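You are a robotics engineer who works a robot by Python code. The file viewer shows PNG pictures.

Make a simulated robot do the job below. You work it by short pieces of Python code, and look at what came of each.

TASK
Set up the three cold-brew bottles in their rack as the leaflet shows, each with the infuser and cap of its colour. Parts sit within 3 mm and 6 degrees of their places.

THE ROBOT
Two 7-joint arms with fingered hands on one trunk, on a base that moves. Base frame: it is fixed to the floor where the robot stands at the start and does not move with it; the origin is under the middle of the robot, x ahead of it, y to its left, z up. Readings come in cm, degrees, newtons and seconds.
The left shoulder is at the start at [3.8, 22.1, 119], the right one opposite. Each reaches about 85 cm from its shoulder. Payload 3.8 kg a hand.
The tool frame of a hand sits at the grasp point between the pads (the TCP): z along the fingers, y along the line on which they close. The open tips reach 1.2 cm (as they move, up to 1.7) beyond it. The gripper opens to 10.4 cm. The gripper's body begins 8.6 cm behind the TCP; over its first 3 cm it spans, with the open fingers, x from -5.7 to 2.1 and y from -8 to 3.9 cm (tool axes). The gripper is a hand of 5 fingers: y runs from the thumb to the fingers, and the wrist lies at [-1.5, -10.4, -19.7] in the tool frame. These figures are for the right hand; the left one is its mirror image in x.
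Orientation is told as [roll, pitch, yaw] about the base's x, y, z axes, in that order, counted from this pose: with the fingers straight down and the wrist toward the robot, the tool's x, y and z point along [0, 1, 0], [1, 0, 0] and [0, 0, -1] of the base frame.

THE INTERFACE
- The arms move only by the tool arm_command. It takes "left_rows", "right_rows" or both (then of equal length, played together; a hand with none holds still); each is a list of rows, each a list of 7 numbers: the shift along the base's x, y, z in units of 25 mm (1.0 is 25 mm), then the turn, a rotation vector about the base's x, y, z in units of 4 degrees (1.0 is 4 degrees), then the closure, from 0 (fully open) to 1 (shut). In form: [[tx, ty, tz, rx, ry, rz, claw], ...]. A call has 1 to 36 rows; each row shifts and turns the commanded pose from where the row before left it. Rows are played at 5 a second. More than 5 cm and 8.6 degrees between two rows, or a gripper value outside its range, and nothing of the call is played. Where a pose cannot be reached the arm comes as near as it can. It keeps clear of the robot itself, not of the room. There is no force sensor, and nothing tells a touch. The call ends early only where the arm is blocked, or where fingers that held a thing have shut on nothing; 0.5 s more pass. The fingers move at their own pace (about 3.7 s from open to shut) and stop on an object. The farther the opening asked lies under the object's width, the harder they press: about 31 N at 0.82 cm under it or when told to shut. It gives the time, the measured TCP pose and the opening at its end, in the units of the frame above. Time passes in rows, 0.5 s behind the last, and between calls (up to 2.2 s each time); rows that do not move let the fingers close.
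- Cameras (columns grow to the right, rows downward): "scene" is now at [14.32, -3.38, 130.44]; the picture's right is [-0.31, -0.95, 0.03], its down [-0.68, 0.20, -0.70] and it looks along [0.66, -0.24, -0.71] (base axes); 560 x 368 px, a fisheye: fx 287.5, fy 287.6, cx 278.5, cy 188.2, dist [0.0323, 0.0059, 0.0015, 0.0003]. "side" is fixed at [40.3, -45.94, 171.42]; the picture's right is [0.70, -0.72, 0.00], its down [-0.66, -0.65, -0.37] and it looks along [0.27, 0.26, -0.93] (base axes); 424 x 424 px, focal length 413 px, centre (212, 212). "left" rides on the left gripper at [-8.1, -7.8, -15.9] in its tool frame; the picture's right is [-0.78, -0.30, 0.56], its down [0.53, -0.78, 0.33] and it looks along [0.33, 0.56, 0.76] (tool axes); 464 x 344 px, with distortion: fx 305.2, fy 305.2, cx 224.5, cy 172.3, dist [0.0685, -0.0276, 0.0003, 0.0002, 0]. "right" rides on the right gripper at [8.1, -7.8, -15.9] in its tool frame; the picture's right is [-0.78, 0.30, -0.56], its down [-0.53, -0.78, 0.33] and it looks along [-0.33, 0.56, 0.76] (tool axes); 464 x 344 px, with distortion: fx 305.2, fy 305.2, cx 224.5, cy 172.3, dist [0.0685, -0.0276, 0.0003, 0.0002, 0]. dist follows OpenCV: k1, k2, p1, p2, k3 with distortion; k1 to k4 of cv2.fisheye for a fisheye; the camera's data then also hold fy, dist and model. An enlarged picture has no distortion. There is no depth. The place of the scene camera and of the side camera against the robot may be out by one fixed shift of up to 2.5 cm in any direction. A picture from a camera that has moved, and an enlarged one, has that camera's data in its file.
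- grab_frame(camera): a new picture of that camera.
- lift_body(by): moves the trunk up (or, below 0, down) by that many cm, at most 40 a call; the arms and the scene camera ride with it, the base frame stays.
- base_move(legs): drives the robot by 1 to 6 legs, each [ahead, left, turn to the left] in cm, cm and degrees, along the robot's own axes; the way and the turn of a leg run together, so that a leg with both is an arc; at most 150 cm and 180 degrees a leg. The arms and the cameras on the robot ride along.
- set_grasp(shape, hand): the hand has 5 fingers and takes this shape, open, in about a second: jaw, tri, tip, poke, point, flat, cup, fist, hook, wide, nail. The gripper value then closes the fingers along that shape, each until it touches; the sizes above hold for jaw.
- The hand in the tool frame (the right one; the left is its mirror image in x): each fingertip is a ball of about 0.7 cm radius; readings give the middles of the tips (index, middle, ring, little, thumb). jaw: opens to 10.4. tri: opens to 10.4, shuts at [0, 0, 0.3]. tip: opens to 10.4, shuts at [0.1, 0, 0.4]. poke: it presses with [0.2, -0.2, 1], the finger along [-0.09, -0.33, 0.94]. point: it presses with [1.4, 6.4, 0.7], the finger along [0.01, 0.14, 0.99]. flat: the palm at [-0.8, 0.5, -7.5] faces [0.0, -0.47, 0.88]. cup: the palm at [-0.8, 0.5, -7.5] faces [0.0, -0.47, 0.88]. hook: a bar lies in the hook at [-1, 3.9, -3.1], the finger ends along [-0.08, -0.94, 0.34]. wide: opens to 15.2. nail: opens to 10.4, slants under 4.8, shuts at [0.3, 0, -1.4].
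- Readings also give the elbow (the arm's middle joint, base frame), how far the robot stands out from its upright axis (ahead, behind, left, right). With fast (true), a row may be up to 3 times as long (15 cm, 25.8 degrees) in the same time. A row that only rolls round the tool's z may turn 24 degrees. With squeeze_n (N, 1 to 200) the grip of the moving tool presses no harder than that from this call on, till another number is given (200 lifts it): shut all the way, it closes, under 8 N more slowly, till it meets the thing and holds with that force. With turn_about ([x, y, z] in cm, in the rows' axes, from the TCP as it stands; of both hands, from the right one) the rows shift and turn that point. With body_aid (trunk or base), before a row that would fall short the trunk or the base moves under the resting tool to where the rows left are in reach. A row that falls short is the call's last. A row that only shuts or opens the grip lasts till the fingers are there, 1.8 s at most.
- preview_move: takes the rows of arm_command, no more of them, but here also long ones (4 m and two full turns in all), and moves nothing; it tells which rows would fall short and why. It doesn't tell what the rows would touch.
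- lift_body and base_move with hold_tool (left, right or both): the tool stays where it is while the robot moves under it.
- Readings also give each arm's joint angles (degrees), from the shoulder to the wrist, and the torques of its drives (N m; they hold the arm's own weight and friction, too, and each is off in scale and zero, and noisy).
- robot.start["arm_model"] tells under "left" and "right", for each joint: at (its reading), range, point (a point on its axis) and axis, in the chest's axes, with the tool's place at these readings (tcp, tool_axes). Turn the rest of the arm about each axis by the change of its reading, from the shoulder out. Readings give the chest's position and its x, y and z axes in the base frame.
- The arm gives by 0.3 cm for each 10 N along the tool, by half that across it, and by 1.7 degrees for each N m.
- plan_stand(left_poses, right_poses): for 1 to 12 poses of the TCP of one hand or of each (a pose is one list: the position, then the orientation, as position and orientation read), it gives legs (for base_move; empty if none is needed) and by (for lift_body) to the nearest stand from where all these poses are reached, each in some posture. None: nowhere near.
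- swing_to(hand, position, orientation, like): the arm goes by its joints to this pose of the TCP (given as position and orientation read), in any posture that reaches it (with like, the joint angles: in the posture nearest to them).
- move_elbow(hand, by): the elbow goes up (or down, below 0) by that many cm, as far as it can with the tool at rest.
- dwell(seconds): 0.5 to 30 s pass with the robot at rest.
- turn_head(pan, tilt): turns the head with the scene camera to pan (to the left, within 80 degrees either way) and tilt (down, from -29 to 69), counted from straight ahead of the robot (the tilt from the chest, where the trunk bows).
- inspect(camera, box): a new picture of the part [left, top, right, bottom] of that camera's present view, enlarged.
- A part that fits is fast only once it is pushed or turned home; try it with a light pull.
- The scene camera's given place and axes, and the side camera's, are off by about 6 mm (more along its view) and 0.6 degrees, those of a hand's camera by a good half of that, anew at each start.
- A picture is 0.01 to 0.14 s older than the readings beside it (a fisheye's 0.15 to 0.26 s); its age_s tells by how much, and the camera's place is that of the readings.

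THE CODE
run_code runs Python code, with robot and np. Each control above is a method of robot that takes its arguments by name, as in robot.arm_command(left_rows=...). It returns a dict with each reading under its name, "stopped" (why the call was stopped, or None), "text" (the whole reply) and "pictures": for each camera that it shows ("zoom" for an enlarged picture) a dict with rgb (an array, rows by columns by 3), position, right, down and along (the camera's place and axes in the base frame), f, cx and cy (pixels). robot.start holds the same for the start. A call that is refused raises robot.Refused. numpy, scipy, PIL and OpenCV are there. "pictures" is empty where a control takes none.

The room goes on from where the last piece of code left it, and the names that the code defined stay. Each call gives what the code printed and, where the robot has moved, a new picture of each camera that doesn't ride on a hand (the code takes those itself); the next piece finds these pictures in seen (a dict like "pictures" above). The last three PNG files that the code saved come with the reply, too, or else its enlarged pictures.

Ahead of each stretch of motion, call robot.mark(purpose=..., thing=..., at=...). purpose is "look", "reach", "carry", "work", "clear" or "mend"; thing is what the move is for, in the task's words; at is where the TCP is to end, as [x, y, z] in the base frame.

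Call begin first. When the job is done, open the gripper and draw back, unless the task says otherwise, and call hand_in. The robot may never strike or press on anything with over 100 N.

Request:
begin()

```text
The code runs in /workdir/runs/start0.
time: 0.0
left_position: [58.3, 0.63, 100.12]
left_orientation: [-0.1, 0.0, 0.0]
left_finger_gap: 10.38
left_shape: jaw
left_fingertips: [[-0.53, 5.76, 0.27], [1.09, 5.85, 0.41], [2.8, 6.0, -0.01], [4.31, 5.72, -1.93], [-0.02, -5.96, 0.21]]
left_joint angles: [57.9, 4.8, -39.4, 89.3, 13.4, -98.1, 39.6]
left_joint torques: [15.46, -2.41, 4.12, 4.93, -0.54, 0.61, -0.1]
left_elbow: [28.26, 22.7, 102.87]
right_position: [33.63, -36.49, 99.23]
right_orientation: [0.2, 0.1, 0.1]
right_finger_gap: 10.37
right_shape: jaw
right_fingertips: [[0.56, 5.86, 0.28], [-1.15, 5.9, 0.3], [-2.73, 5.85, -0.03], [-4.35, 5.73, -1.85], [0.01, -5.93, 0.2]]
right_joint angles: [-12.2, 35.6, 41.7, 143.8, 53.6, -98.7, 8.7]
right_joint torques: [3.37, 7.41, 3.26, 3.52, -0.12, 0.81, 0.04]
right_elbow: [-1.14, -40.71, 96.7]
trunk travel left (down, up): [-26.5, 19.1]
robot x, y, heading: [-0.32, 0.1, 0.1]
stands out: [65.9, 31.6, 29.5, 47.8]
chest position: [-0.2, 0.11, 119.27]
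chest axes: [[0.9952, 0.0, -0.0974], [0.0, 1.0, 0.0001], [0.0974, -0.0001, 0.9952]]
head pan, tilt: [-18.1, 39.9]
at 0 s; pictures: scene, side
```

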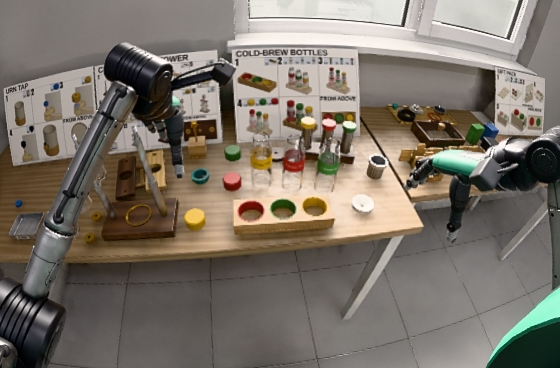

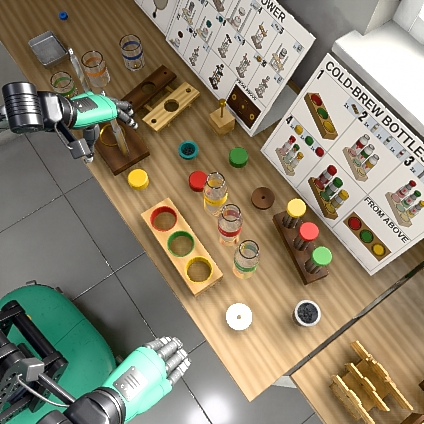

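```python
r1=robot.inspect(camera="scene", box=[225,40,370,150])
r2=robot.inspect(camera="side", box=[255,45,424,280])
r3=robot.inspect(camera="scene", box=[175,100,400,245])
print(r1['text']); print(r1['pictures'].keys())
for r in (r1,r2,r3):
    p=r['pictures']['zoom']; print({k:(v.shape if k=='rgb' else v) for k,v in p.items()})
print(robot.start.keys()); print(robot.start['arm_model'])
```

```text
3.46 times; it has an f, cx and cy of its own
dict_keys(['zoom'])
{'position': array([ 14.32,  -3.38, 130.44]), 'right': array([-0.3084, -0.9508,  0.0301]), 'down': array([-0.6819,  0.1989, -0.7039]), 'along': array([ 0.6632, -0.2376, -0.7097]), 'f': 994.8, 'cx': 203.4, 'cy': 634.7, 'age_s': 0.175, 'rgb': (560, 560, 3)}
{'position': array([ 40.3 , -45.94, 171.42]), 'right': array([ 0.6974, -0.7167,  0.    ]), 'down': array([-0.6649, -0.647 , -0.3732]), 'along': array([ 0.2675,  0.2603, -0.9277]), 'f': 745.2, 'cx': 41.5, 'cy': 301.3, 'age_s': 0.088, 'rgb': (424, 424, 3)}
{'position': array([ 14.32,  -3.38, 130.44]), 'right': array([-0.3084, -0.9508,  0.0301]), 'down': array([-0.6819,  0.1989, -0.7039]), 'along': array([ 0.6632, -0.2376, -0.7097]), 'f': 661.4, 'cx': 255.1, 'cy': 320.5, 'age_s': 0.175, 'rgb': (560, 560, 3)}
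dict_keys(['stopped', 'text', 'time', 'left_position', 'left_orientation', 'left_finger_gap', 'left_shape', 'left_fingertips', 'left_joint angles', 'left_joint torques', 'left_elbow', 'right_position', 'right_orientation', 'right_finger_gap', 'right_shape', 'right_fingertips', 'right_joint angles', 'right_joint torques', 'right_elbow', 'trunk travel left (down, up)', 'robot x, y, heading', 'stands out', 'chest position', 'chest axes', 'head pan, tilt', 'pictures', 'arm_model'])
{'left': {'at': [57.91, 4.76, -39.4, 89.29, 13.41, -98.14, 39.64], 'range': [[-66.0, 170.0], [-23.0, 147.0], [-147.0, 147.0], [2.0, 144.0], [-164.0, 164.0], [-115.0, 115.0], [-172.0, 172.0]], 'point': [[3.98, 15.22, 0.02], [3.98, 22.12, 0.02], [11.37, 22.85, -4.62], [29.98, 22.67, -13.58], [37.34, 16.31, -8.66], [47.72, 2.23, 5.17], [51.44, 2.23, 1.12]], 'axis': [[0.0, -1.0, 0.0001], [0.5311, 0.0001, 0.8473], [-0.8444, -0.0828, 0.5293], [-0.2829, -0.7701, -0.5718], [-0.4654, 0.6315, -0.6202], [-0.4697, -0.7701, -0.4316], [-0.6767, 0.0002, 0.7362]], 'slides': [False, False, False, False, False, False, False], 'tcp': [60.04, 0.72, -13.44], 'tool_axes': [[0.0001, 1.0, -0.0002], [0.9952, 0.0, 0.0974], [0.0974, -0.0002, -0.9952]]}, 'right': {'at': [-12.25, 35.57, 41.7, 143.81, 53.56, -98.7, 8.75], 'range': [[-66.0, 170.0], [-23.0, 147.0], [-147.0, 147.0], [2.0, 144.0], [-164.0, 164.0], [-115.0, 115.0], [-172.0, 172.0]], 'point': [[3.98, -15.2, 0.03], [3.98, -22.1, 0.03], [2.46, -27.2, -6.94], [1.34, -40.69, -22.54], [9.47, -41.42, -15.3], [23.26, -38.07, 1.9], [26.97, -38.06, -2.16]], 'axis': [[0.0, -1.0, 0.0001], [-0.9773, 0.0, 0.212], [-0.1724, -0.5818, -0.7949], [-0.5581, -0.6073, 0.5655], [0.6184, 0.1501, 0.7714], [0.1137, -0.9884, 0.1011], [0.6751, 0.0022, -0.7377]], 'slides': [False, False, False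, False, False, False, False], 'tcp': [35.53, -36.53, -16.74], 'tool_axes': [[-0.0015, 1.0, 0.0016], [0.9955, 0.0013, 0.0952], [0.0952, 0.0017, -0.9955]]}}
at 0 s; pictures: 002_zoom.png, 003_zoom.png, 004_zoom.png
```

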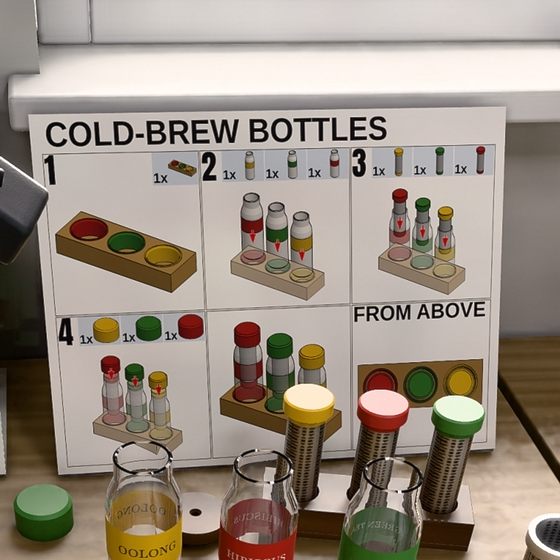

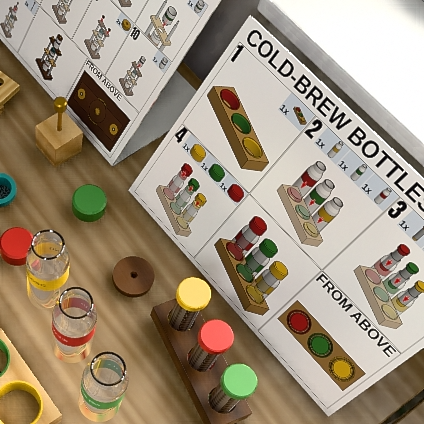

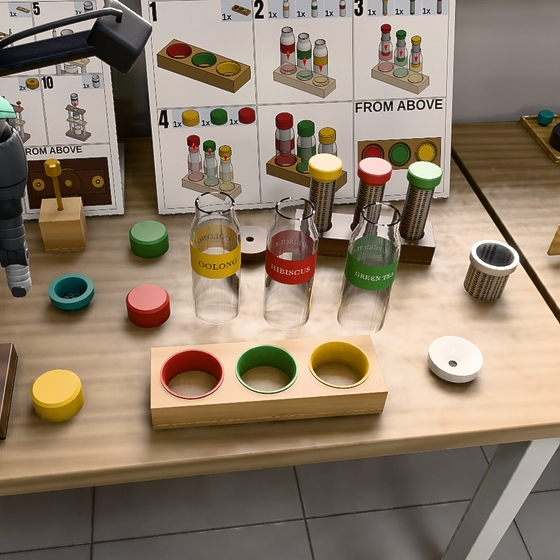

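```python
r1=robot.inspect(camera="scene", box=[268,50,358,100])
r2=robot.inspect(camera="scene", box=[232,90,292,150])
r3=robot.inspect(camera="side", box=[265,105,365,205])
```

```text
at 0 s; pictures: 005_zoom.png, 006_zoom.png, 007_zoom.png
```

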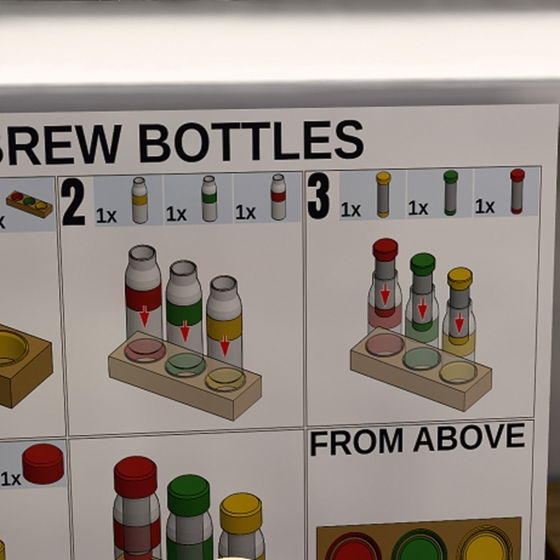

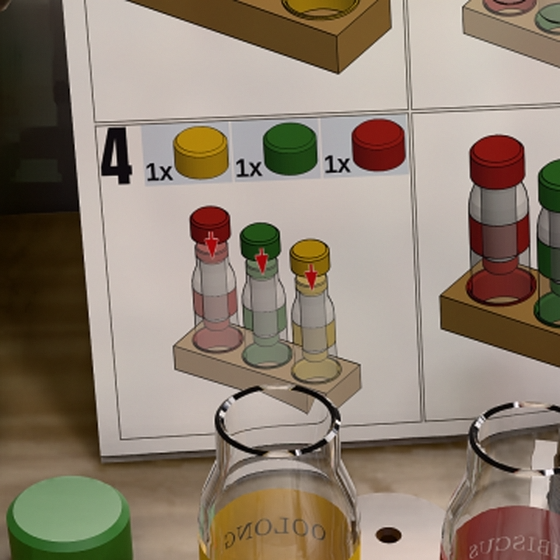

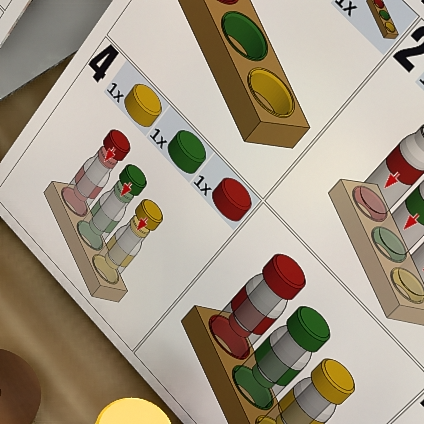

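```python
s1=robot.inspect(camera="side", box=[130,190,240,300])
s2=robot.inspect(camera="side", box=[175,165,295,285])
s3=robot.inspect(camera="side", box=[255,190,355,290])
for r in (s1,s2,s3):
    p=r['pictures']['zoom']; print({k:(v.shape if k=='rgb' else v) for k,v in p.items()})
```

```text
{'position': array([ 40.3 , -45.94, 171.42]), 'right': array([ 0.6974, -0.7167,  0.    ]), 'down': array([-0.6649, -0.647 , -0.3732]), 'along': array([ 0.2675,  0.2603, -0.9277]), 'f': 1592.0, 'cx': 316.1, 'cy': 84.8, 'age_s': 0.088, 'rgb': (424, 424, 3)}
{'position': array([ 40.3 , -45.94, 171.42]), 'right': array([ 0.6974, -0.7167,  0.    ]), 'down': array([-0.6649, -0.647 , -0.3732]), 'along': array([ 0.2675,  0.2603, -0.9277]), 'f': 1459.3, 'cx': 130.7, 'cy': 166.1, 'age_s': 0.088, 'rgb': (424, 424, 3)}
{'position': array([ 40.3 , -45.94, 171.42]), 'right': array([ 0.6974, -0.7167,  0.    ]), 'down': array([-0.6649, -0.647 , -0.3732]), 'along': array([ 0.2675,  0.2603, -0.9277]), 'f': 1751.2, 'cx': -182.3, 'cy': 93.3, 'age_s': 0.088, 'rgb': (424, 424, 3)}
at 0 s; pictures: 008_zoom.png, 009_zoom.png, 010_zoom.png
```

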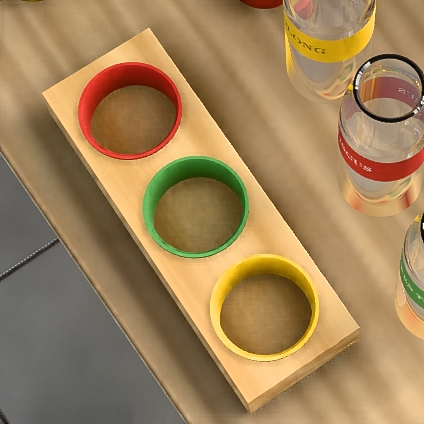

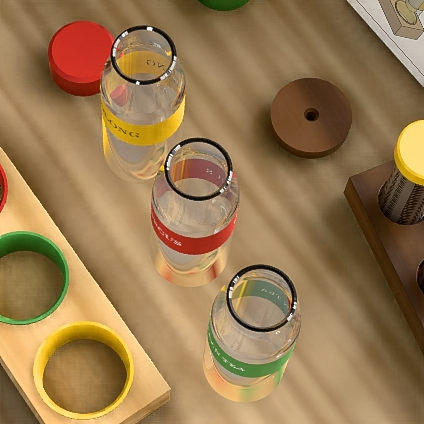

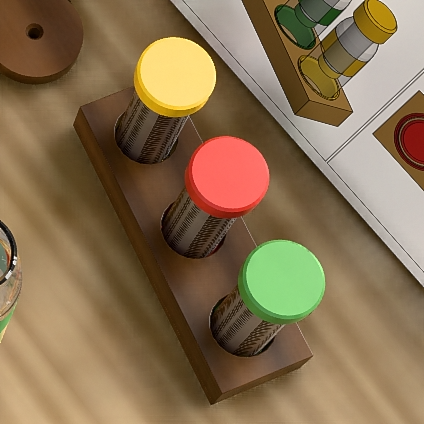

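```python
from PIL import Image
import cv2
def grab(cam):
    r=robot.grab_frame(camera=cam); return r['pictures'][cam]
def zoom(cam,box):
    r=robot.inspect(camera=cam,box=[int(b) for b in box]); return r['pictures']['zoom']
def save(p,name,s=1):
    a=p['rgb'] if isinstance(p,dict) else p
    im=Image.fromarray(np.asarray(a).astype(np.uint8))
    if s!=1: im=im.resize((int(im.width*s),int(im.height*s)),Image.BICUBIC)
    im.save(name)
def info(p): print({k:(v.shape if k=='rgb' else v) for k,v in p.items()})
L0=grab('left'); R0=grab('right'); S0=grab('side'); C0=grab('scene')
for p in (L0,R0,S0,C0): info(p)
save(L0,'L0.png',2); save(R0,'R0.png',2); save(S0,'S0.png',2)
```

```text
{'position': array([ 50.45,  -7.35, 116.07]), 'right': array([-0.2977, -0.7758, -0.5562]), 'down': array([-0.7769,  0.5355, -0.3311]), 'along': array([ 0.5549,  0.3336, -0.7621]), 'f': 305.2, 'cx': 224.5, 'cy': 172.3, 'fy': 305.2, 'dist': array([ 0.0685, -0.0276,  0.0003,  0.0002,  0.    ]), 'model': 'radial', 'age_s': 0.09, 'rgb': (344, 464, 3)}
{'position': array([ 25.77, -28.49, 115.06]), 'right': array([ 0.2985, -0.7774,  0.5537]), 'down': array([-0.7771, -0.5347, -0.3319]), 'along': array([ 0.5541, -0.3312, -0.7637]), 'f': 305.2, 'cx': 224.5, 'cy': 172.3, 'fy': 305.2, 'dist': array([ 0.0685, -0.0276,  0.0003,  0.0002,  0.    ]), 'model': 'radial', 'age_s': 0.087, 'rgb': (344, 464, 3)}
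{'position': array([ 40.3 , -45.94, 171.42]), 'right': array([ 0.6974, -0.7167,  0.    ]), 'down': array([-0.6649, -0.647 , -0.3732]), 'along': array([ 0.2675,  0.2603, -0.9277]), 'f': 413.0, 'cx': 212.0, 'cy': 212.0, 'age_s': 0.088, 'rgb': (424, 424, 3)}
{'position': array([ 14.32,  -3.38, 130.44]), 'right': array([-0.3084, -0.9508,  0.0301]), 'down': array([-0.6819,  0.1989, -0.7039]), 'along': array([ 0.6632, -0.2376, -0.7097]), 'f': 287.5, 'cx': 278.5, 'cy': 188.2, 'fy': 287.6, 'dist': array([0.0323, 0.0059, 0.0015, 0.0003]), 'model': 'fisheye', 'age_s': 0.175, 'rgb': (368, 560, 3)}
at 0 s; pictures: L0.png, R0.png, S0.png
```

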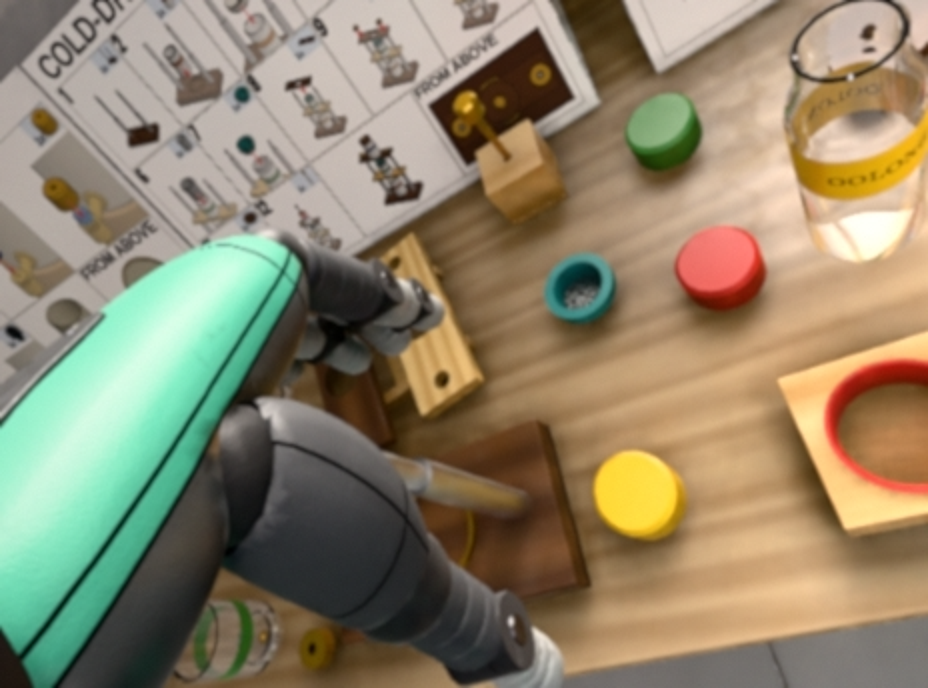

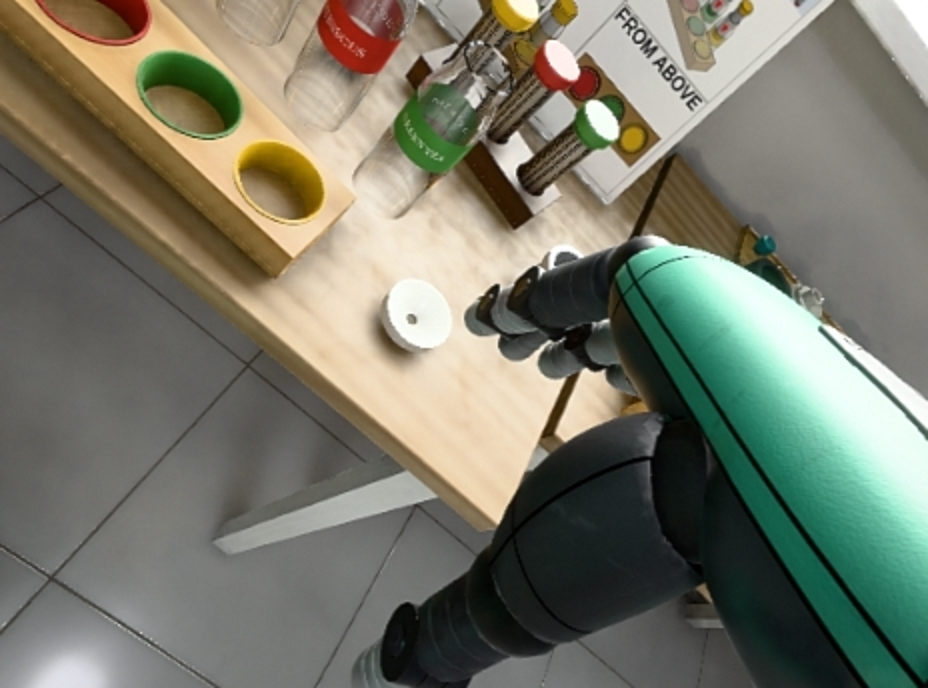

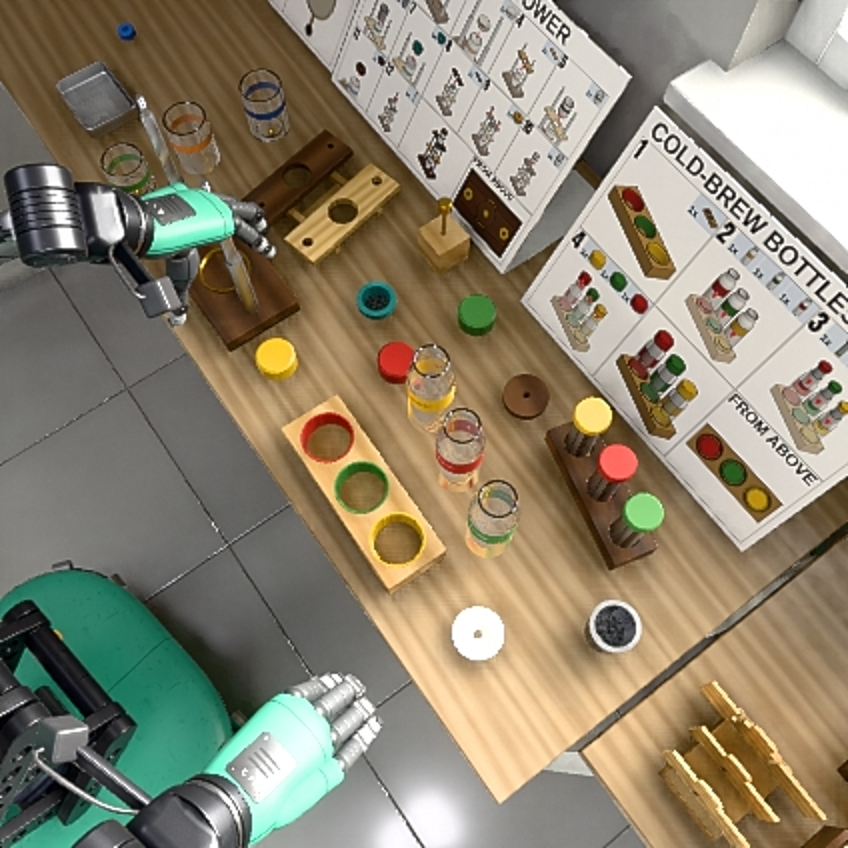

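```python
from scipy.spatial.transform import Rotation as Rot
from scipy.optimize import least_squares
np.set_printoptions(precision=2,suppress=True,linewidth=160)
def Rcam(p):
    M=np.array([p['right'],p['down'],p['along']],float).T
    U,_,Vt=np.linalg.svd(M); return U@Vt
def norm_xy(p,uv):
    uv=np.atleast_2d(np.array(uv,float))
    K=np.array([[p['f'],0,p['cx']],[0,p.get('fy',p['f']),p['cy']],[0,0,1]])
    if p.get('model')=='fisheye': return cv2.fisheye.undistortPoints(uv[:,None,:],K,np.array(p['dist']))[:,0,:]
    if 'dist' in p: return cv2.undistortPoints(uv[:,None,:],K,np.array(p['dist']))[:,0,:]
    return (uv-[p['cx'],p['cy']])/p['f']
def ray(p,uv):
    n=norm_xy(p,uv); d=np.c_[n,np.ones(len(n))]@Rcam(p).T
    d/=np.linalg.norm(d,axis=1)[:,None]
    return np.array(p['position'],float),(d[0] if np.ndim(uv)==1 else d)
def proj(p,X):
    X=np.atleast_2d(np.array(X,float)); c=(X-p['position'])@Rcam(p)
    K=np.array([[p['f'],0,p['cx']],[0,p.get('fy',p['f']),p['cy']],[0,0,1]])
    if p.get('model')=='fisheye': return cv2.fisheye.projectPoints(c[:,None,:],np.zeros(3),np.zeros(3),K,np.array(p['dist']))[0][:,0,:]
    if 'dist' in p: return cv2.projectPoints(c,np.zeros(3),np.zeros(3),K,np.array(p['dist']))[0][:,0,:]
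    return c[:,:2]/c[:,2:]*p['f']+[p['cx'],p['cy']]
def tri(obs):
    A=np.zeros((3,3));b=np.zeros(3);rs=[ray(p,uv) for p,uv in obs]
    for o,d in rs:
        M=np.eye(3)-np.outer(d,d);A+=M;b+=M@o
    X=np.linalg.solve(A,b)
    return X,np.array([np.linalg.norm(np.cross(X-o,d)) for o,d in rs])
def onz(p,uv,z):
    o,d=ray(p,uv); return o+d*((z-o[2])/d[...,2])[...,None] if np.ndim(d)>1 else o+d*(z-o[2])/d[2]
Cz=zoom('scene',[175,100,400,245])
h=lambda a,b:(a/2,b/2)
pts={'ycap':[(S0,h(275,356)),(L0,h(635,492)),(Cz,(56,387))],
'rcap':[(S0,h(397,360)),(L0,h(720,263)),(Cz,(147,298))],
'gcap':[(S0,h(477,311)),(L0,h(662,126)),(Cz,(148,233))],
'ybot':[(S0,h(431,360)),(L0,h(849,38)),(Cz,(214,202))],
'rbot':[(S0,h(462,425)),(Cz,(294,208))],
'gbot':[(S0,h(498,498)),(R0,h(490,66)),(Cz,(381,213))],
'rhole':[(S0,h(327,437)),(Cz,(191,373))],
'ghole':[(S0,h(361,487)),(R0,h(190,94)),(Cz,(266,368))],
'yhole':[(S0,h(397,539)),(R0,h(281,181)),(Cz,(339,364))],
'yinf':[(S0,h(594,414)),(R0,h(519,8)),(Cz,(325,162))],
'rinf':[(S0,h(619,462)),(R0,h(562,61)),(Cz,(375,166))],
'ginf':[(S0,h(644,512)),(R0,h(601,121)),(Cz,(425,170))],
'white':[(S0,h(478,633)),(R0,h(418,312)),(Cz,(455,357))],
'tcorner':[(S0,h(500,802))]}
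for k,v in pts.items():
    if len(v)>1: print(k,*tri(v), 'side+scene',tri([v[0],v[-1]])[0])
Rz1=zoom('right',[0,0,190,190]); Rz2=zoom('right',[160,0,330,170]); Lz1=zoom('left',[290,0,464,174])
save(Rz1,'a.png',2);save(Rz2,'b.png',2);save(Lz1,'c.png',2)
for p in (Rz1,Rz2,Lz1): info(p)
```

```text
ycap [61.35  1.35 76.27] [0.33 0.29 0.11] side+scene [61.22  1.16 76.39]
rcap [ 71.88 -10.49  76.45] [0.3  0.24 0.16] side+scene [ 71.73 -10.48  76.44]
gcap [ 84.19 -13.05  76.61] [0.27 0.41 0.2 ] side+scene [ 84.08 -13.02  76.39]
ybot [ 69.91 -18.37  90.31] [0.28 0.52 0.34] side+scene [ 69.83 -18.25  89.96]
rbot [ 66.6  -25.97  89.95] [0.11 0.11] side+scene [ 66.6  -25.97  89.95]
gbot [ 63.02 -34.18  91.01] [0.22 0.66 0.62] side+scene [ 63.2  -34.23  90.13]
rhole [ 57.93 -12.33  77.86] [0.12 0.12] side+scene [ 57.93 -12.33  77.86]
ghole [ 56.3  -19.91  78.78] [0.32 0.61 0.47] side+scene [ 56.34 -19.93  77.96]
yhole [ 54.84 -27.46  78.67] [0.19 0.64 0.54] side+scene [ 54.8  -27.47  77.9 ]
yinf [ 78.61 -34.93  87.27] [0.1  0.53 0.49] side+scene [ 78.83 -34.8   86.68]
rinf [ 75.99 -40.31  87.7 ] [0.22 0.68 0.67] side+scene [ 76.36 -40.39  86.7 ]
ginf [ 73.49 -45.73  87.72] [0.19 0.63 0.62] side+scene [ 73.79 -45.86  86.8 ]
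white [ 53.84 -41.3   76.53] [0.09 0.67 0.6 ] side+scene [ 53.78 -41.34  75.75]
{'position': array([ 25.77, -28.49, 115.06]), 'right': array([ 0.3 , -0.78,  0.55]), 'down': array([-0.78, -0.53, -0.33]), 'along': array([ 0.55, -0.33, -0.76]), 'f': 568.6, 'cx': 437.0, 'cy': 315.0, 'age_s': 0.087, 'rgb': (348, 464, 3)}
{'position': array([ 25.77, -28.49, 115.06]), 'right': array([ 0.3 , -0.78,  0.55]), 'down': array([-0.78, -0.53, -0.33]), 'along': array([ 0.55, -0.33, -0.76]), 'f': 636.2, 'cx': 189.8, 'cy': 352.7, 'age_s': 0.087, 'rgb': (348, 464, 3)}
{'position': array([ 50.45,  -7.35, 116.07]), 'right': array([-0.3 , -0.78, -0.56]), 'down': array([-0.78,  0.54, -0.33]), 'along': array([ 0.55,  0.33, -0.76]), 'f': 622.6, 'cx': -14.8, 'cy': 344.4, 'age_s': 0.09, 'rgb': (348, 464, 3)}
at 0 s; pictures: a.png, b.png, c.png
```

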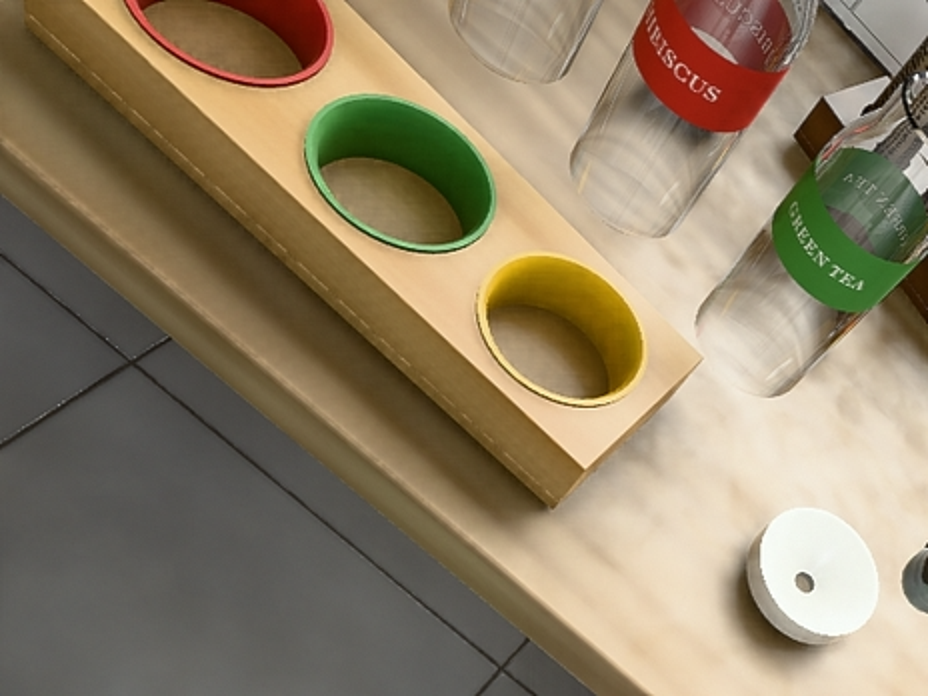

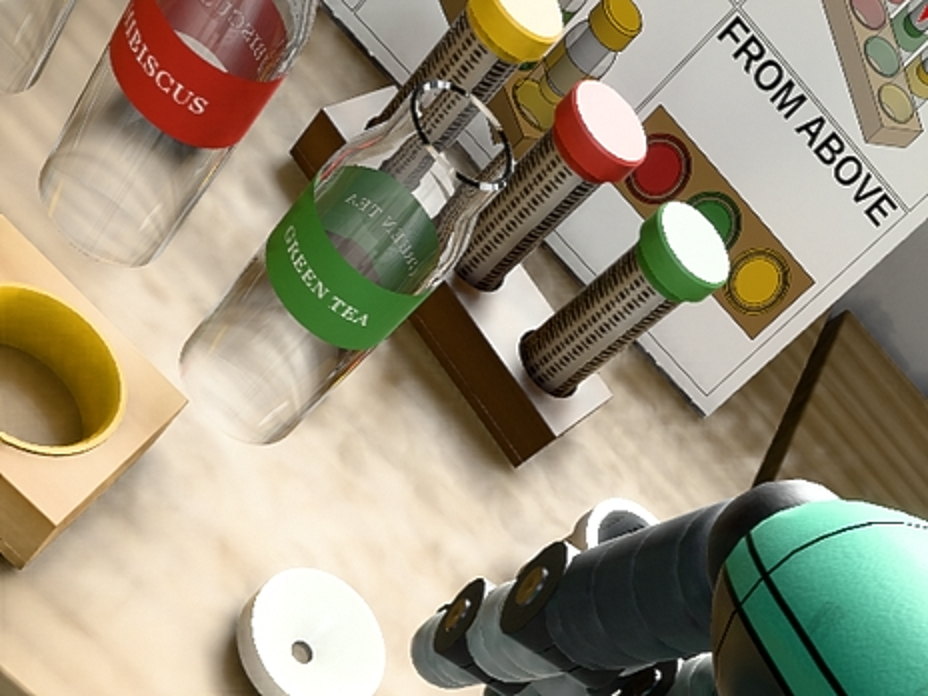

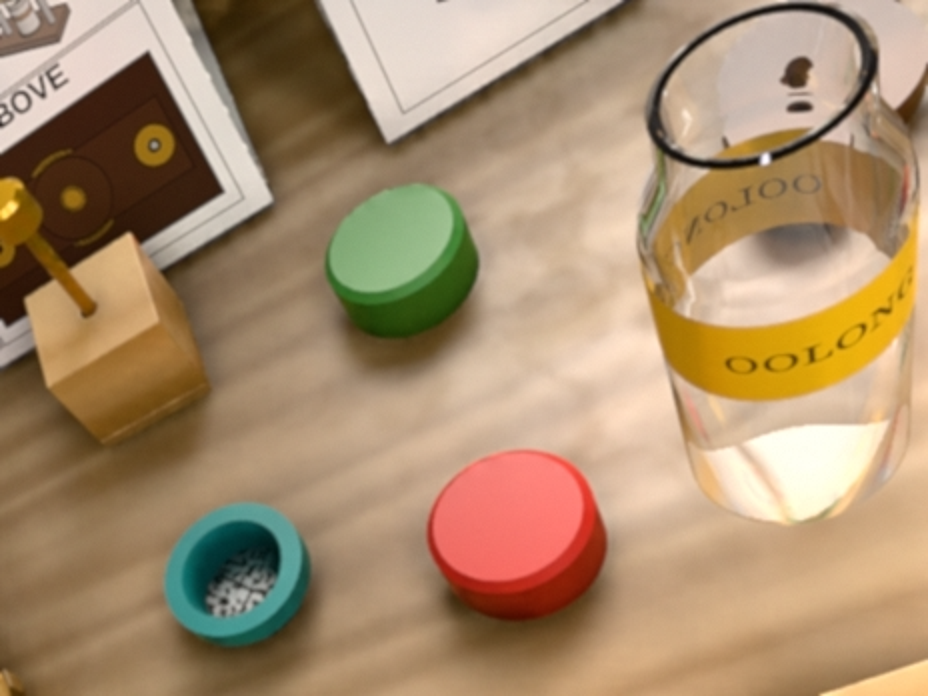

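```python
from PIL import ImageDraw
rough={k:tri(v)[0] for k,v in pts.items() if len(v)>1}
full={'side':S0,'scene':C0,'left':L0,'right':R0}
def zoom_at(cam,X,mag=6,fullp=None):
    p=fullp if fullp is not None else full[cam]
    H,W=p['rgb'].shape[:2]; u,v=proj(p,X)[0]
    if cam in('left','right'): w=int(round(W/mag)); hh=int(round(w*0.75))
    else: w=hh=int(round(W/mag))
    l=int(np.clip(round(u-w/2),0,W-w)); t=int(np.clip(round(v-hh/2),0,H-hh))
    z=zoom(cam,[l,t,l+w,t+hh]); z['cam']=cam; return z
def mosaic(ims,name,cols=3):
    ims=[np.asarray(i['rgb'] if isinstance(i,dict) else i) for i in ims]
    H=max(i.shape[0] for i in ims);W=max(i.shape[1] for i in ims);rows=-(-len(ims)//cols)
    M=np.zeros((rows*H,cols*W,3),np.uint8)
    for n,i in enumerate(ims): M[(n//cols)*H:(n//cols)*H+i.shape[0],(n%cols)*W:(n%cols)*W+i.shape[1]]=i
    Image.fromarray(M).save(name)
names=['rhole','ghole','yhole','ybot','rbot','gbot','ycap','rcap','gcap','yinf','rinf','ginf']
Z={}
for n in names:
    Z['side',n]=zoom_at('side',rough[n],8)
    Z['scene',n]=zoom_at('scene',rough[n],8)
mosaic([Z['side',n] for n in names],'a.png',4)
mosaic([Z['scene',n]['rgb'][100:460,100:460] for n in names],'b.png',4)
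for c,n in [('right','ghole'),('right','yhole'),('right','gbot'),('right','rinf'),('right','ginf'),('left','ycap'),('left','rcap'),('left','gcap'),('left','ybot')]:
    Z[c,n]=zoom_at(c,rough[n],5)
mosaic([Z[k] for k in Z if k[0] in('left','right')],'c.png',3)
```

```text
at 0 s; pictures: a.png, b.png, c.png
```

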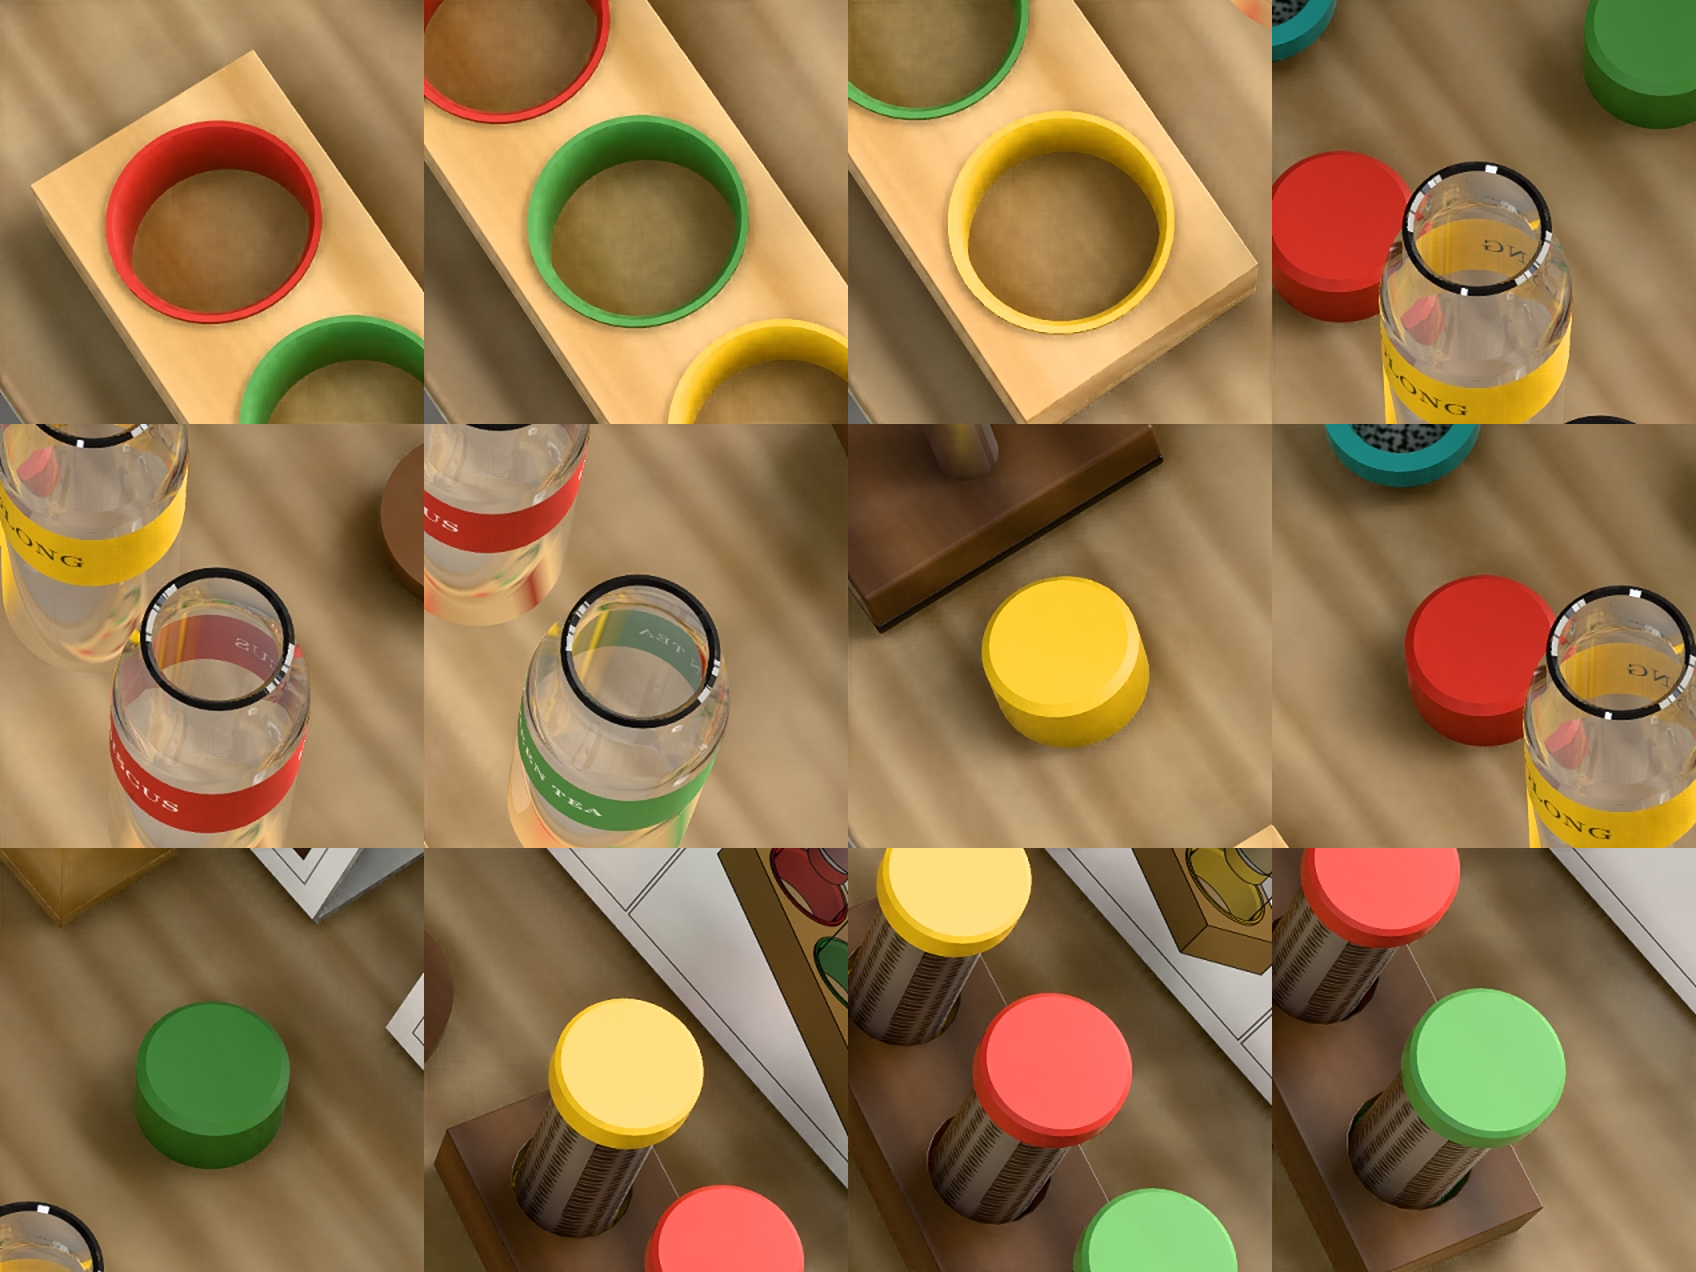

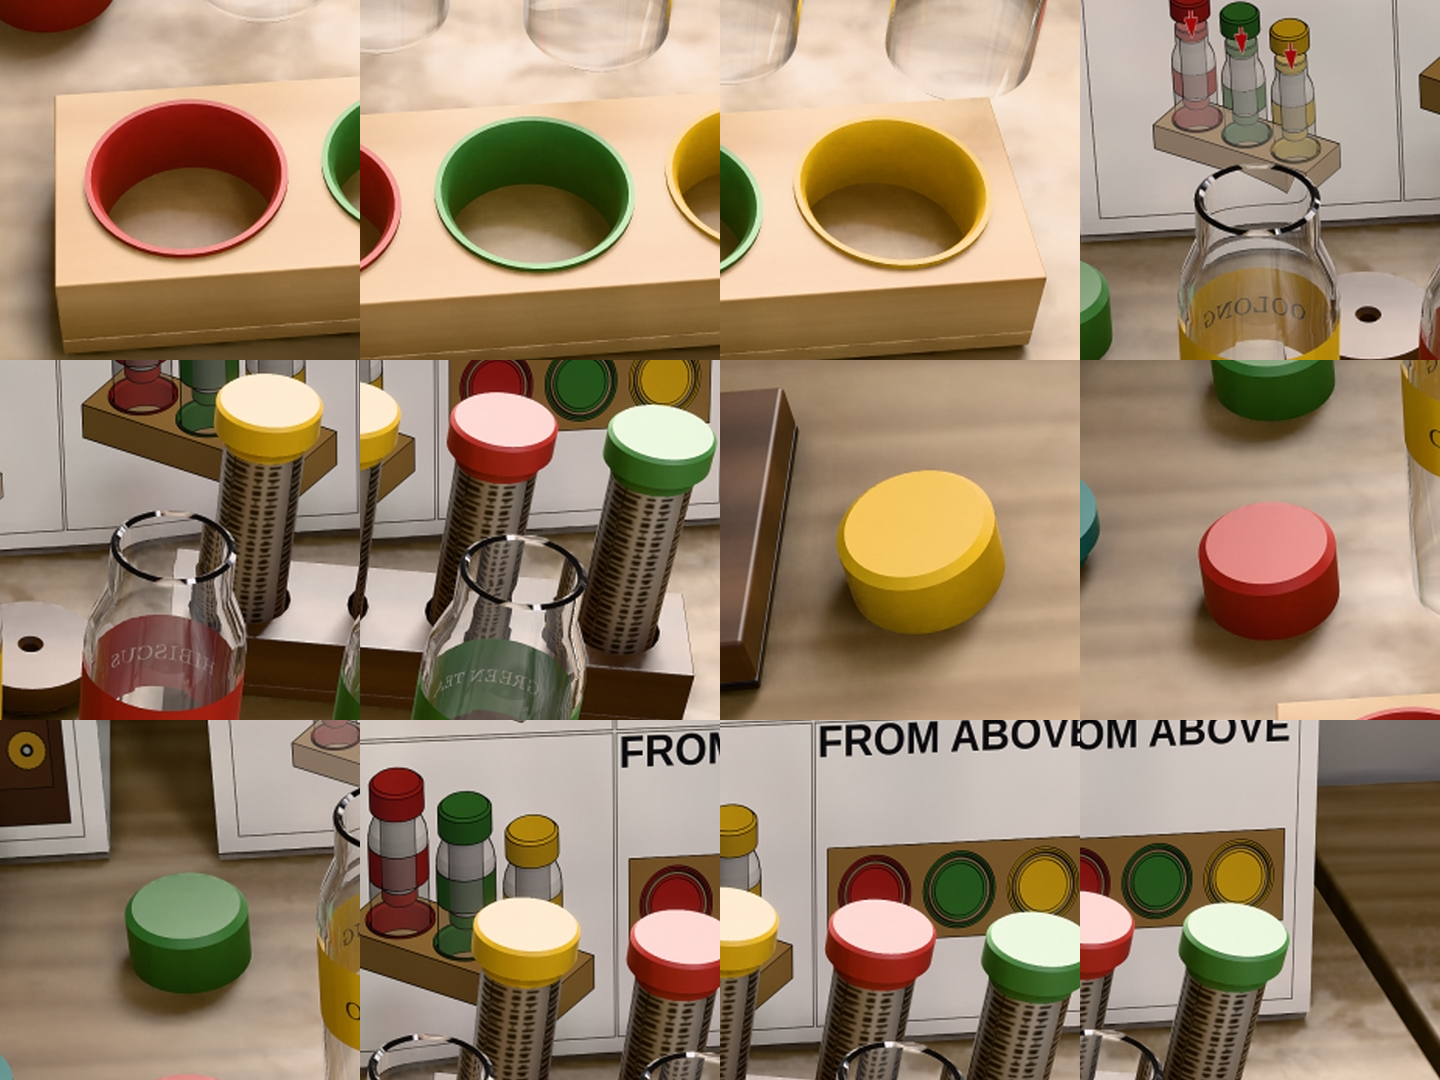

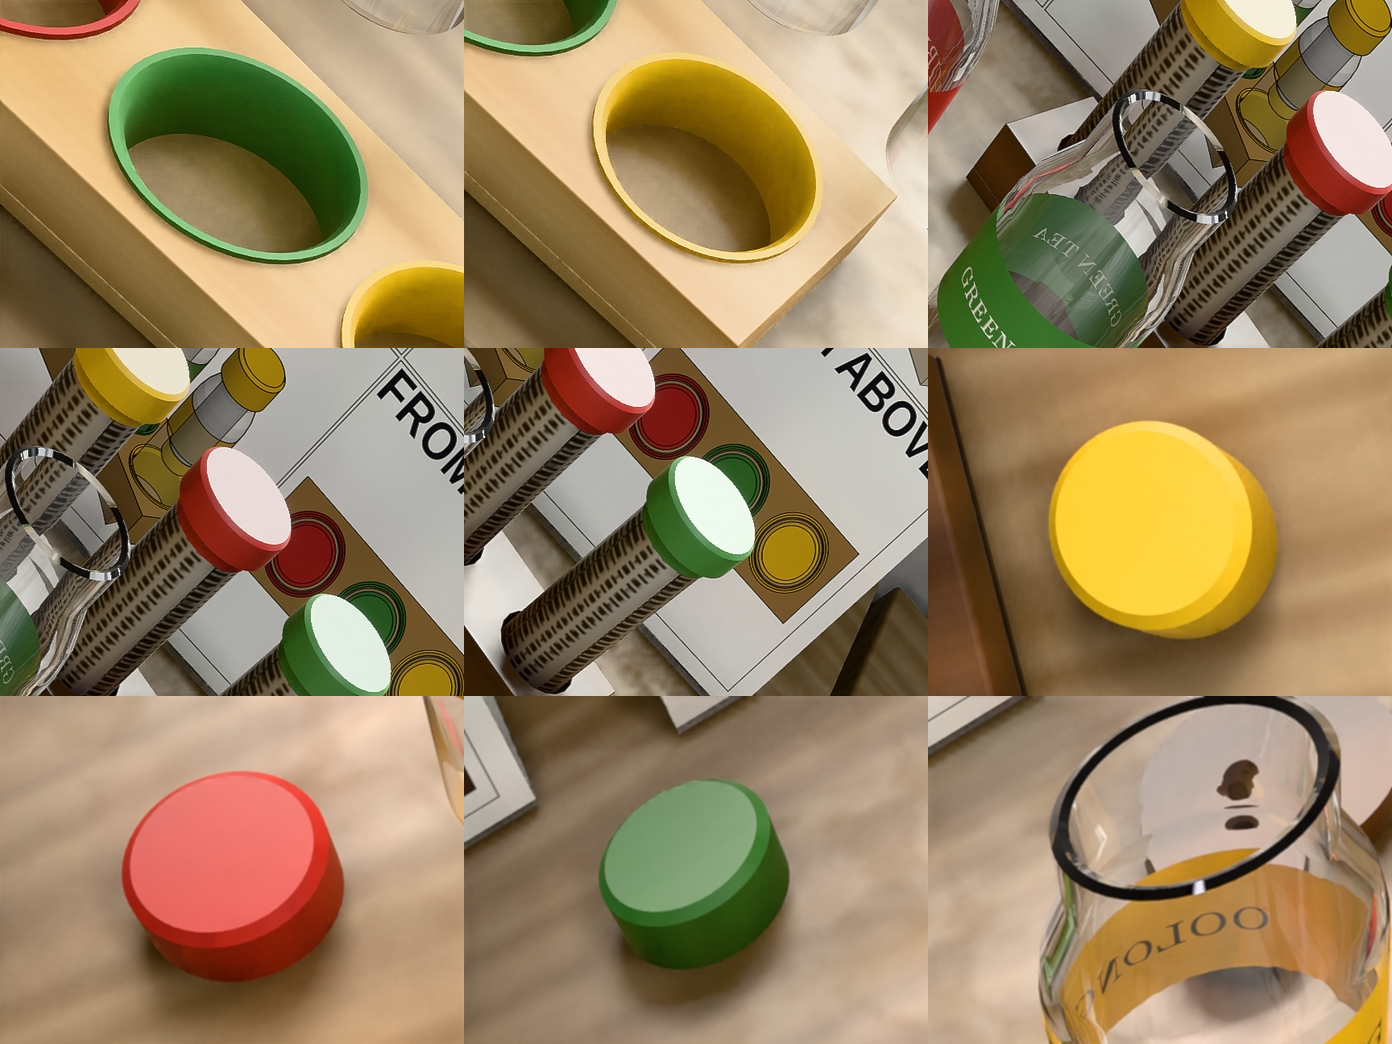

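```python
from scipy.ndimage import map_coordinates, gaussian_filter
TH=np.linspace(0,2*np.pi,90,endpoint=False)
def circ(c,r,th=TH,ax=None):
    if ax is None: return np.c_[c[0]+r*np.cos(th),c[1]+r*np.sin(th),np.full(len(th),c[2])]
    ax=np.array(ax,float)/np.linalg.norm(ax); a=np.cross([0,1,0],ax); a/=np.linalg.norm(a); b=np.cross(ax,a)
    return np.array(c)+r*np.outer(np.cos(th),a)+r*np.outer(np.sin(th),b)
def fit_box(p,box,z):
    c=onz(p,((box[0]+box[2])/2,(box[1]+box[3])/2),z)
    def f(q):
        u=proj(p,circ([q[0],q[1],z],q[2])); return np.r_[u.min(0),u.max(0)]-box
    return least_squares(f,[c[0],c[1],2]).x
def edge_pts(p,u,w=3):
    im=gaussian_filter(np.asarray(p['rgb']).astype(float),(0.8,0.8,0))
    t=np.roll(u,-1,0)-np.roll(u,1,0); t/=np.linalg.norm(t,axis=1)[:,None]; n=np.c_[t[:,1],-t[:,0]]
    s=np.arange(-w-0.5,w+0.51,0.25); out=[];H,W=im.shape[:2]
    for ui,ni in zip(u,n):
        P=ui+s[:,None]*ni
        if P.min()<1 or P[:,0].max()>W-2 or P[:,1].max()>H-2: continue
        v=np.stack([map_coordinates(im[...,c],[P[:,1]-.5,P[:,0]-.5],order=1) for c in range(3)],1)
        g=np.linalg.norm(v[4:]-v[:-4],axis=1); k=g.argmax()
        if 0<k<len(g)-1 and g[k]>3: out.append(P[k+2])
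    return np.array(out)
def refine(p,q,z,w=3,it=2):
    for i in range(it):
        E=edge_pts(p,proj(p,circ([q[0],q[1],z],q[2])),w if i==0 else 2)
        X=onz(p,E,z); sc=p['f']/np.linalg.norm(X.mean(0)-p['position'])
        f=lambda q:(np.hypot(X[:,0]-q[0],X[:,1]-q[1])-q[2])*sc
        q=least_squares(f,q,loss='cauchy',f_scale=0.6).x
    res=f(q); return q,E[np.abs(res)<1.3]
def overlay(p,curves=(),dots=(),s=1):
    im=Image.fromarray(np.asarray(p['rgb']).astype(np.uint8))
    if s!=1: im=im.resize((im.width*s,im.height*s),Image.BICUBIC)
    d=ImageDraw.Draw(im)
    for u in curves:
        for x,y in np.asarray(u)*s: d.point((x-.5,y-.5),fill=(0,255,255))
    for x,y in dots: d.ellipse((x*s-1.5,y*s-1.5,x*s+.5,y*s+.5),fill=(0,0,255))
    return np.array(im)
B={}
sb=[(106,120,322,321),(527,114,749,324),(947,110,1175,331),(1402,162,1552,296),(140,567,295,711),(560,573,721,728),(989,581,1128,703),(1413,580,1548,695),(148,1006,279,1121),(561,998,703,1129),(986,993,1132,1130),(1417,988,1566,1131)]
cb=[(85,99,288,255),(435,116,635,269),(793,114,993,266),(1195,164,1321,236),(110,510,238,584),(458,533,588,609),(844,470,992,576),(1205,502,1329,584),(131,872,241,938),(476,897,579,951),(831,899,934,952),(1184,902,1288,956)]
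hb=[(109,47,368,260),(594,52,823,258),(1112,90,1238,225),(204,446,291,545),(669,456,755,554),(1055,433,1233,615),(130,775,313,932),(604,781,758,909),(1049,692,1341,902)]
for i,n in enumerate(names):
    B['side',n]=np.array(sb[i])-np.tile([i%4*424,i//4*424],2)
    B['scene',n]=np.array(cb[i])-np.tile([i%4*360,i//4*360],2)+100
for i,k in enumerate([k for k in Z if k[0] in('left','right')]): B[k]=np.array(hb[i])-np.tile([i%3*464,i//3*348],2)
E={};ov={}
for k in B:
    z=rough[k[1]][2]; q=fit_box(Z[k],B[k],z); q,E[k]=refine(Z[k],q,z)
    print(k,q,len(E[k])); ov[k]=overlay(Z[k],dots=E[k])
mosaic([ov['side',n] for n in names],'a.png',4)
mosaic([ov['scene',n][100:460,100:460] for n in names],'b.png',4)
mosaic([ov[k] for k in Z if k[0] in('left','right')],'c.png',3)
```

```text
('side', 'rhole') [ 57.86 -12.51   3.3 ] 89
('scene', 'rhole') [ 58.04 -12.37   3.32] 84
('side', 'ghole') [ 56.21 -20.25   3.24] 72
('scene', 'ghole') [ 55.74 -19.69   3.26] 83
('side', 'yhole') [ 54.71 -27.64   3.25] 90
('scene', 'yhole') [ 54.3  -27.23   3.27] 85
('side', 'ybot') [ 69.55 -18.59   2.04] 86
('scene', 'ybot') [ 69.34 -18.09   2.05] 71
('side', 'rbot') [ 66.5  -26.14   2.05] 90
('scene', 'rbot') [ 66.61 -26.     2.07] 63
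('side', 'gbot') [ 62.87 -34.45   2.03] 89
('scene', 'gbot') [ 61.96 -33.45   2.01] 62
('side', 'ycap') [61.25  1.23  2.22] 82
('scene', 'ycap') [61.64  1.41  2.27] 73
('side', 'rcap') [ 71.86 -10.27   2.15] 37
('scene', 'rcap') [ 72.11 -10.4    2.25] 85
('side', 'gcap') [ 84.07 -13.11   2.22] 71
('scene', 'gcap') [ 84.4  -13.03   2.24] 88
('side', 'yinf') [ 78.5  -34.91   1.94] 68
('scene', 'yinf') [ 78.05 -34.42   1.91] 84
('side', 'rinf') [ 75.91 -40.44   1.93] 68
('scene', 'rinf') [ 75.02 -39.57   1.89] 88
('side', 'ginf') [ 73.51 -45.88   1.93] 65
('scene', 'ginf') [ 72.6  -45.     1.89] 86
('right', 'ghole') [ 57.24 -19.83   3.37] 87
('right', 'yhole') [ 55.77 -27.54   3.38] 88
('right', 'gbot') [ 64.1  -34.41   2.11] 72
('right', 'rinf') [ 77.57 -40.7    1.97] 88
('right', 'ginf') [ 75.08 -46.35   1.97] 85
('left', 'ycap') [61.6   1.83  2.35] 82
('left', 'rcap') [ 72.62 -10.42   2.33] 78
('left', 'gcap') [ 85.44 -13.11   2.32] 89
('left', 'ybot') [ 70.58 -18.61   2.15] 67
at 0 s; pictures: a.png, b.png, c.png
```

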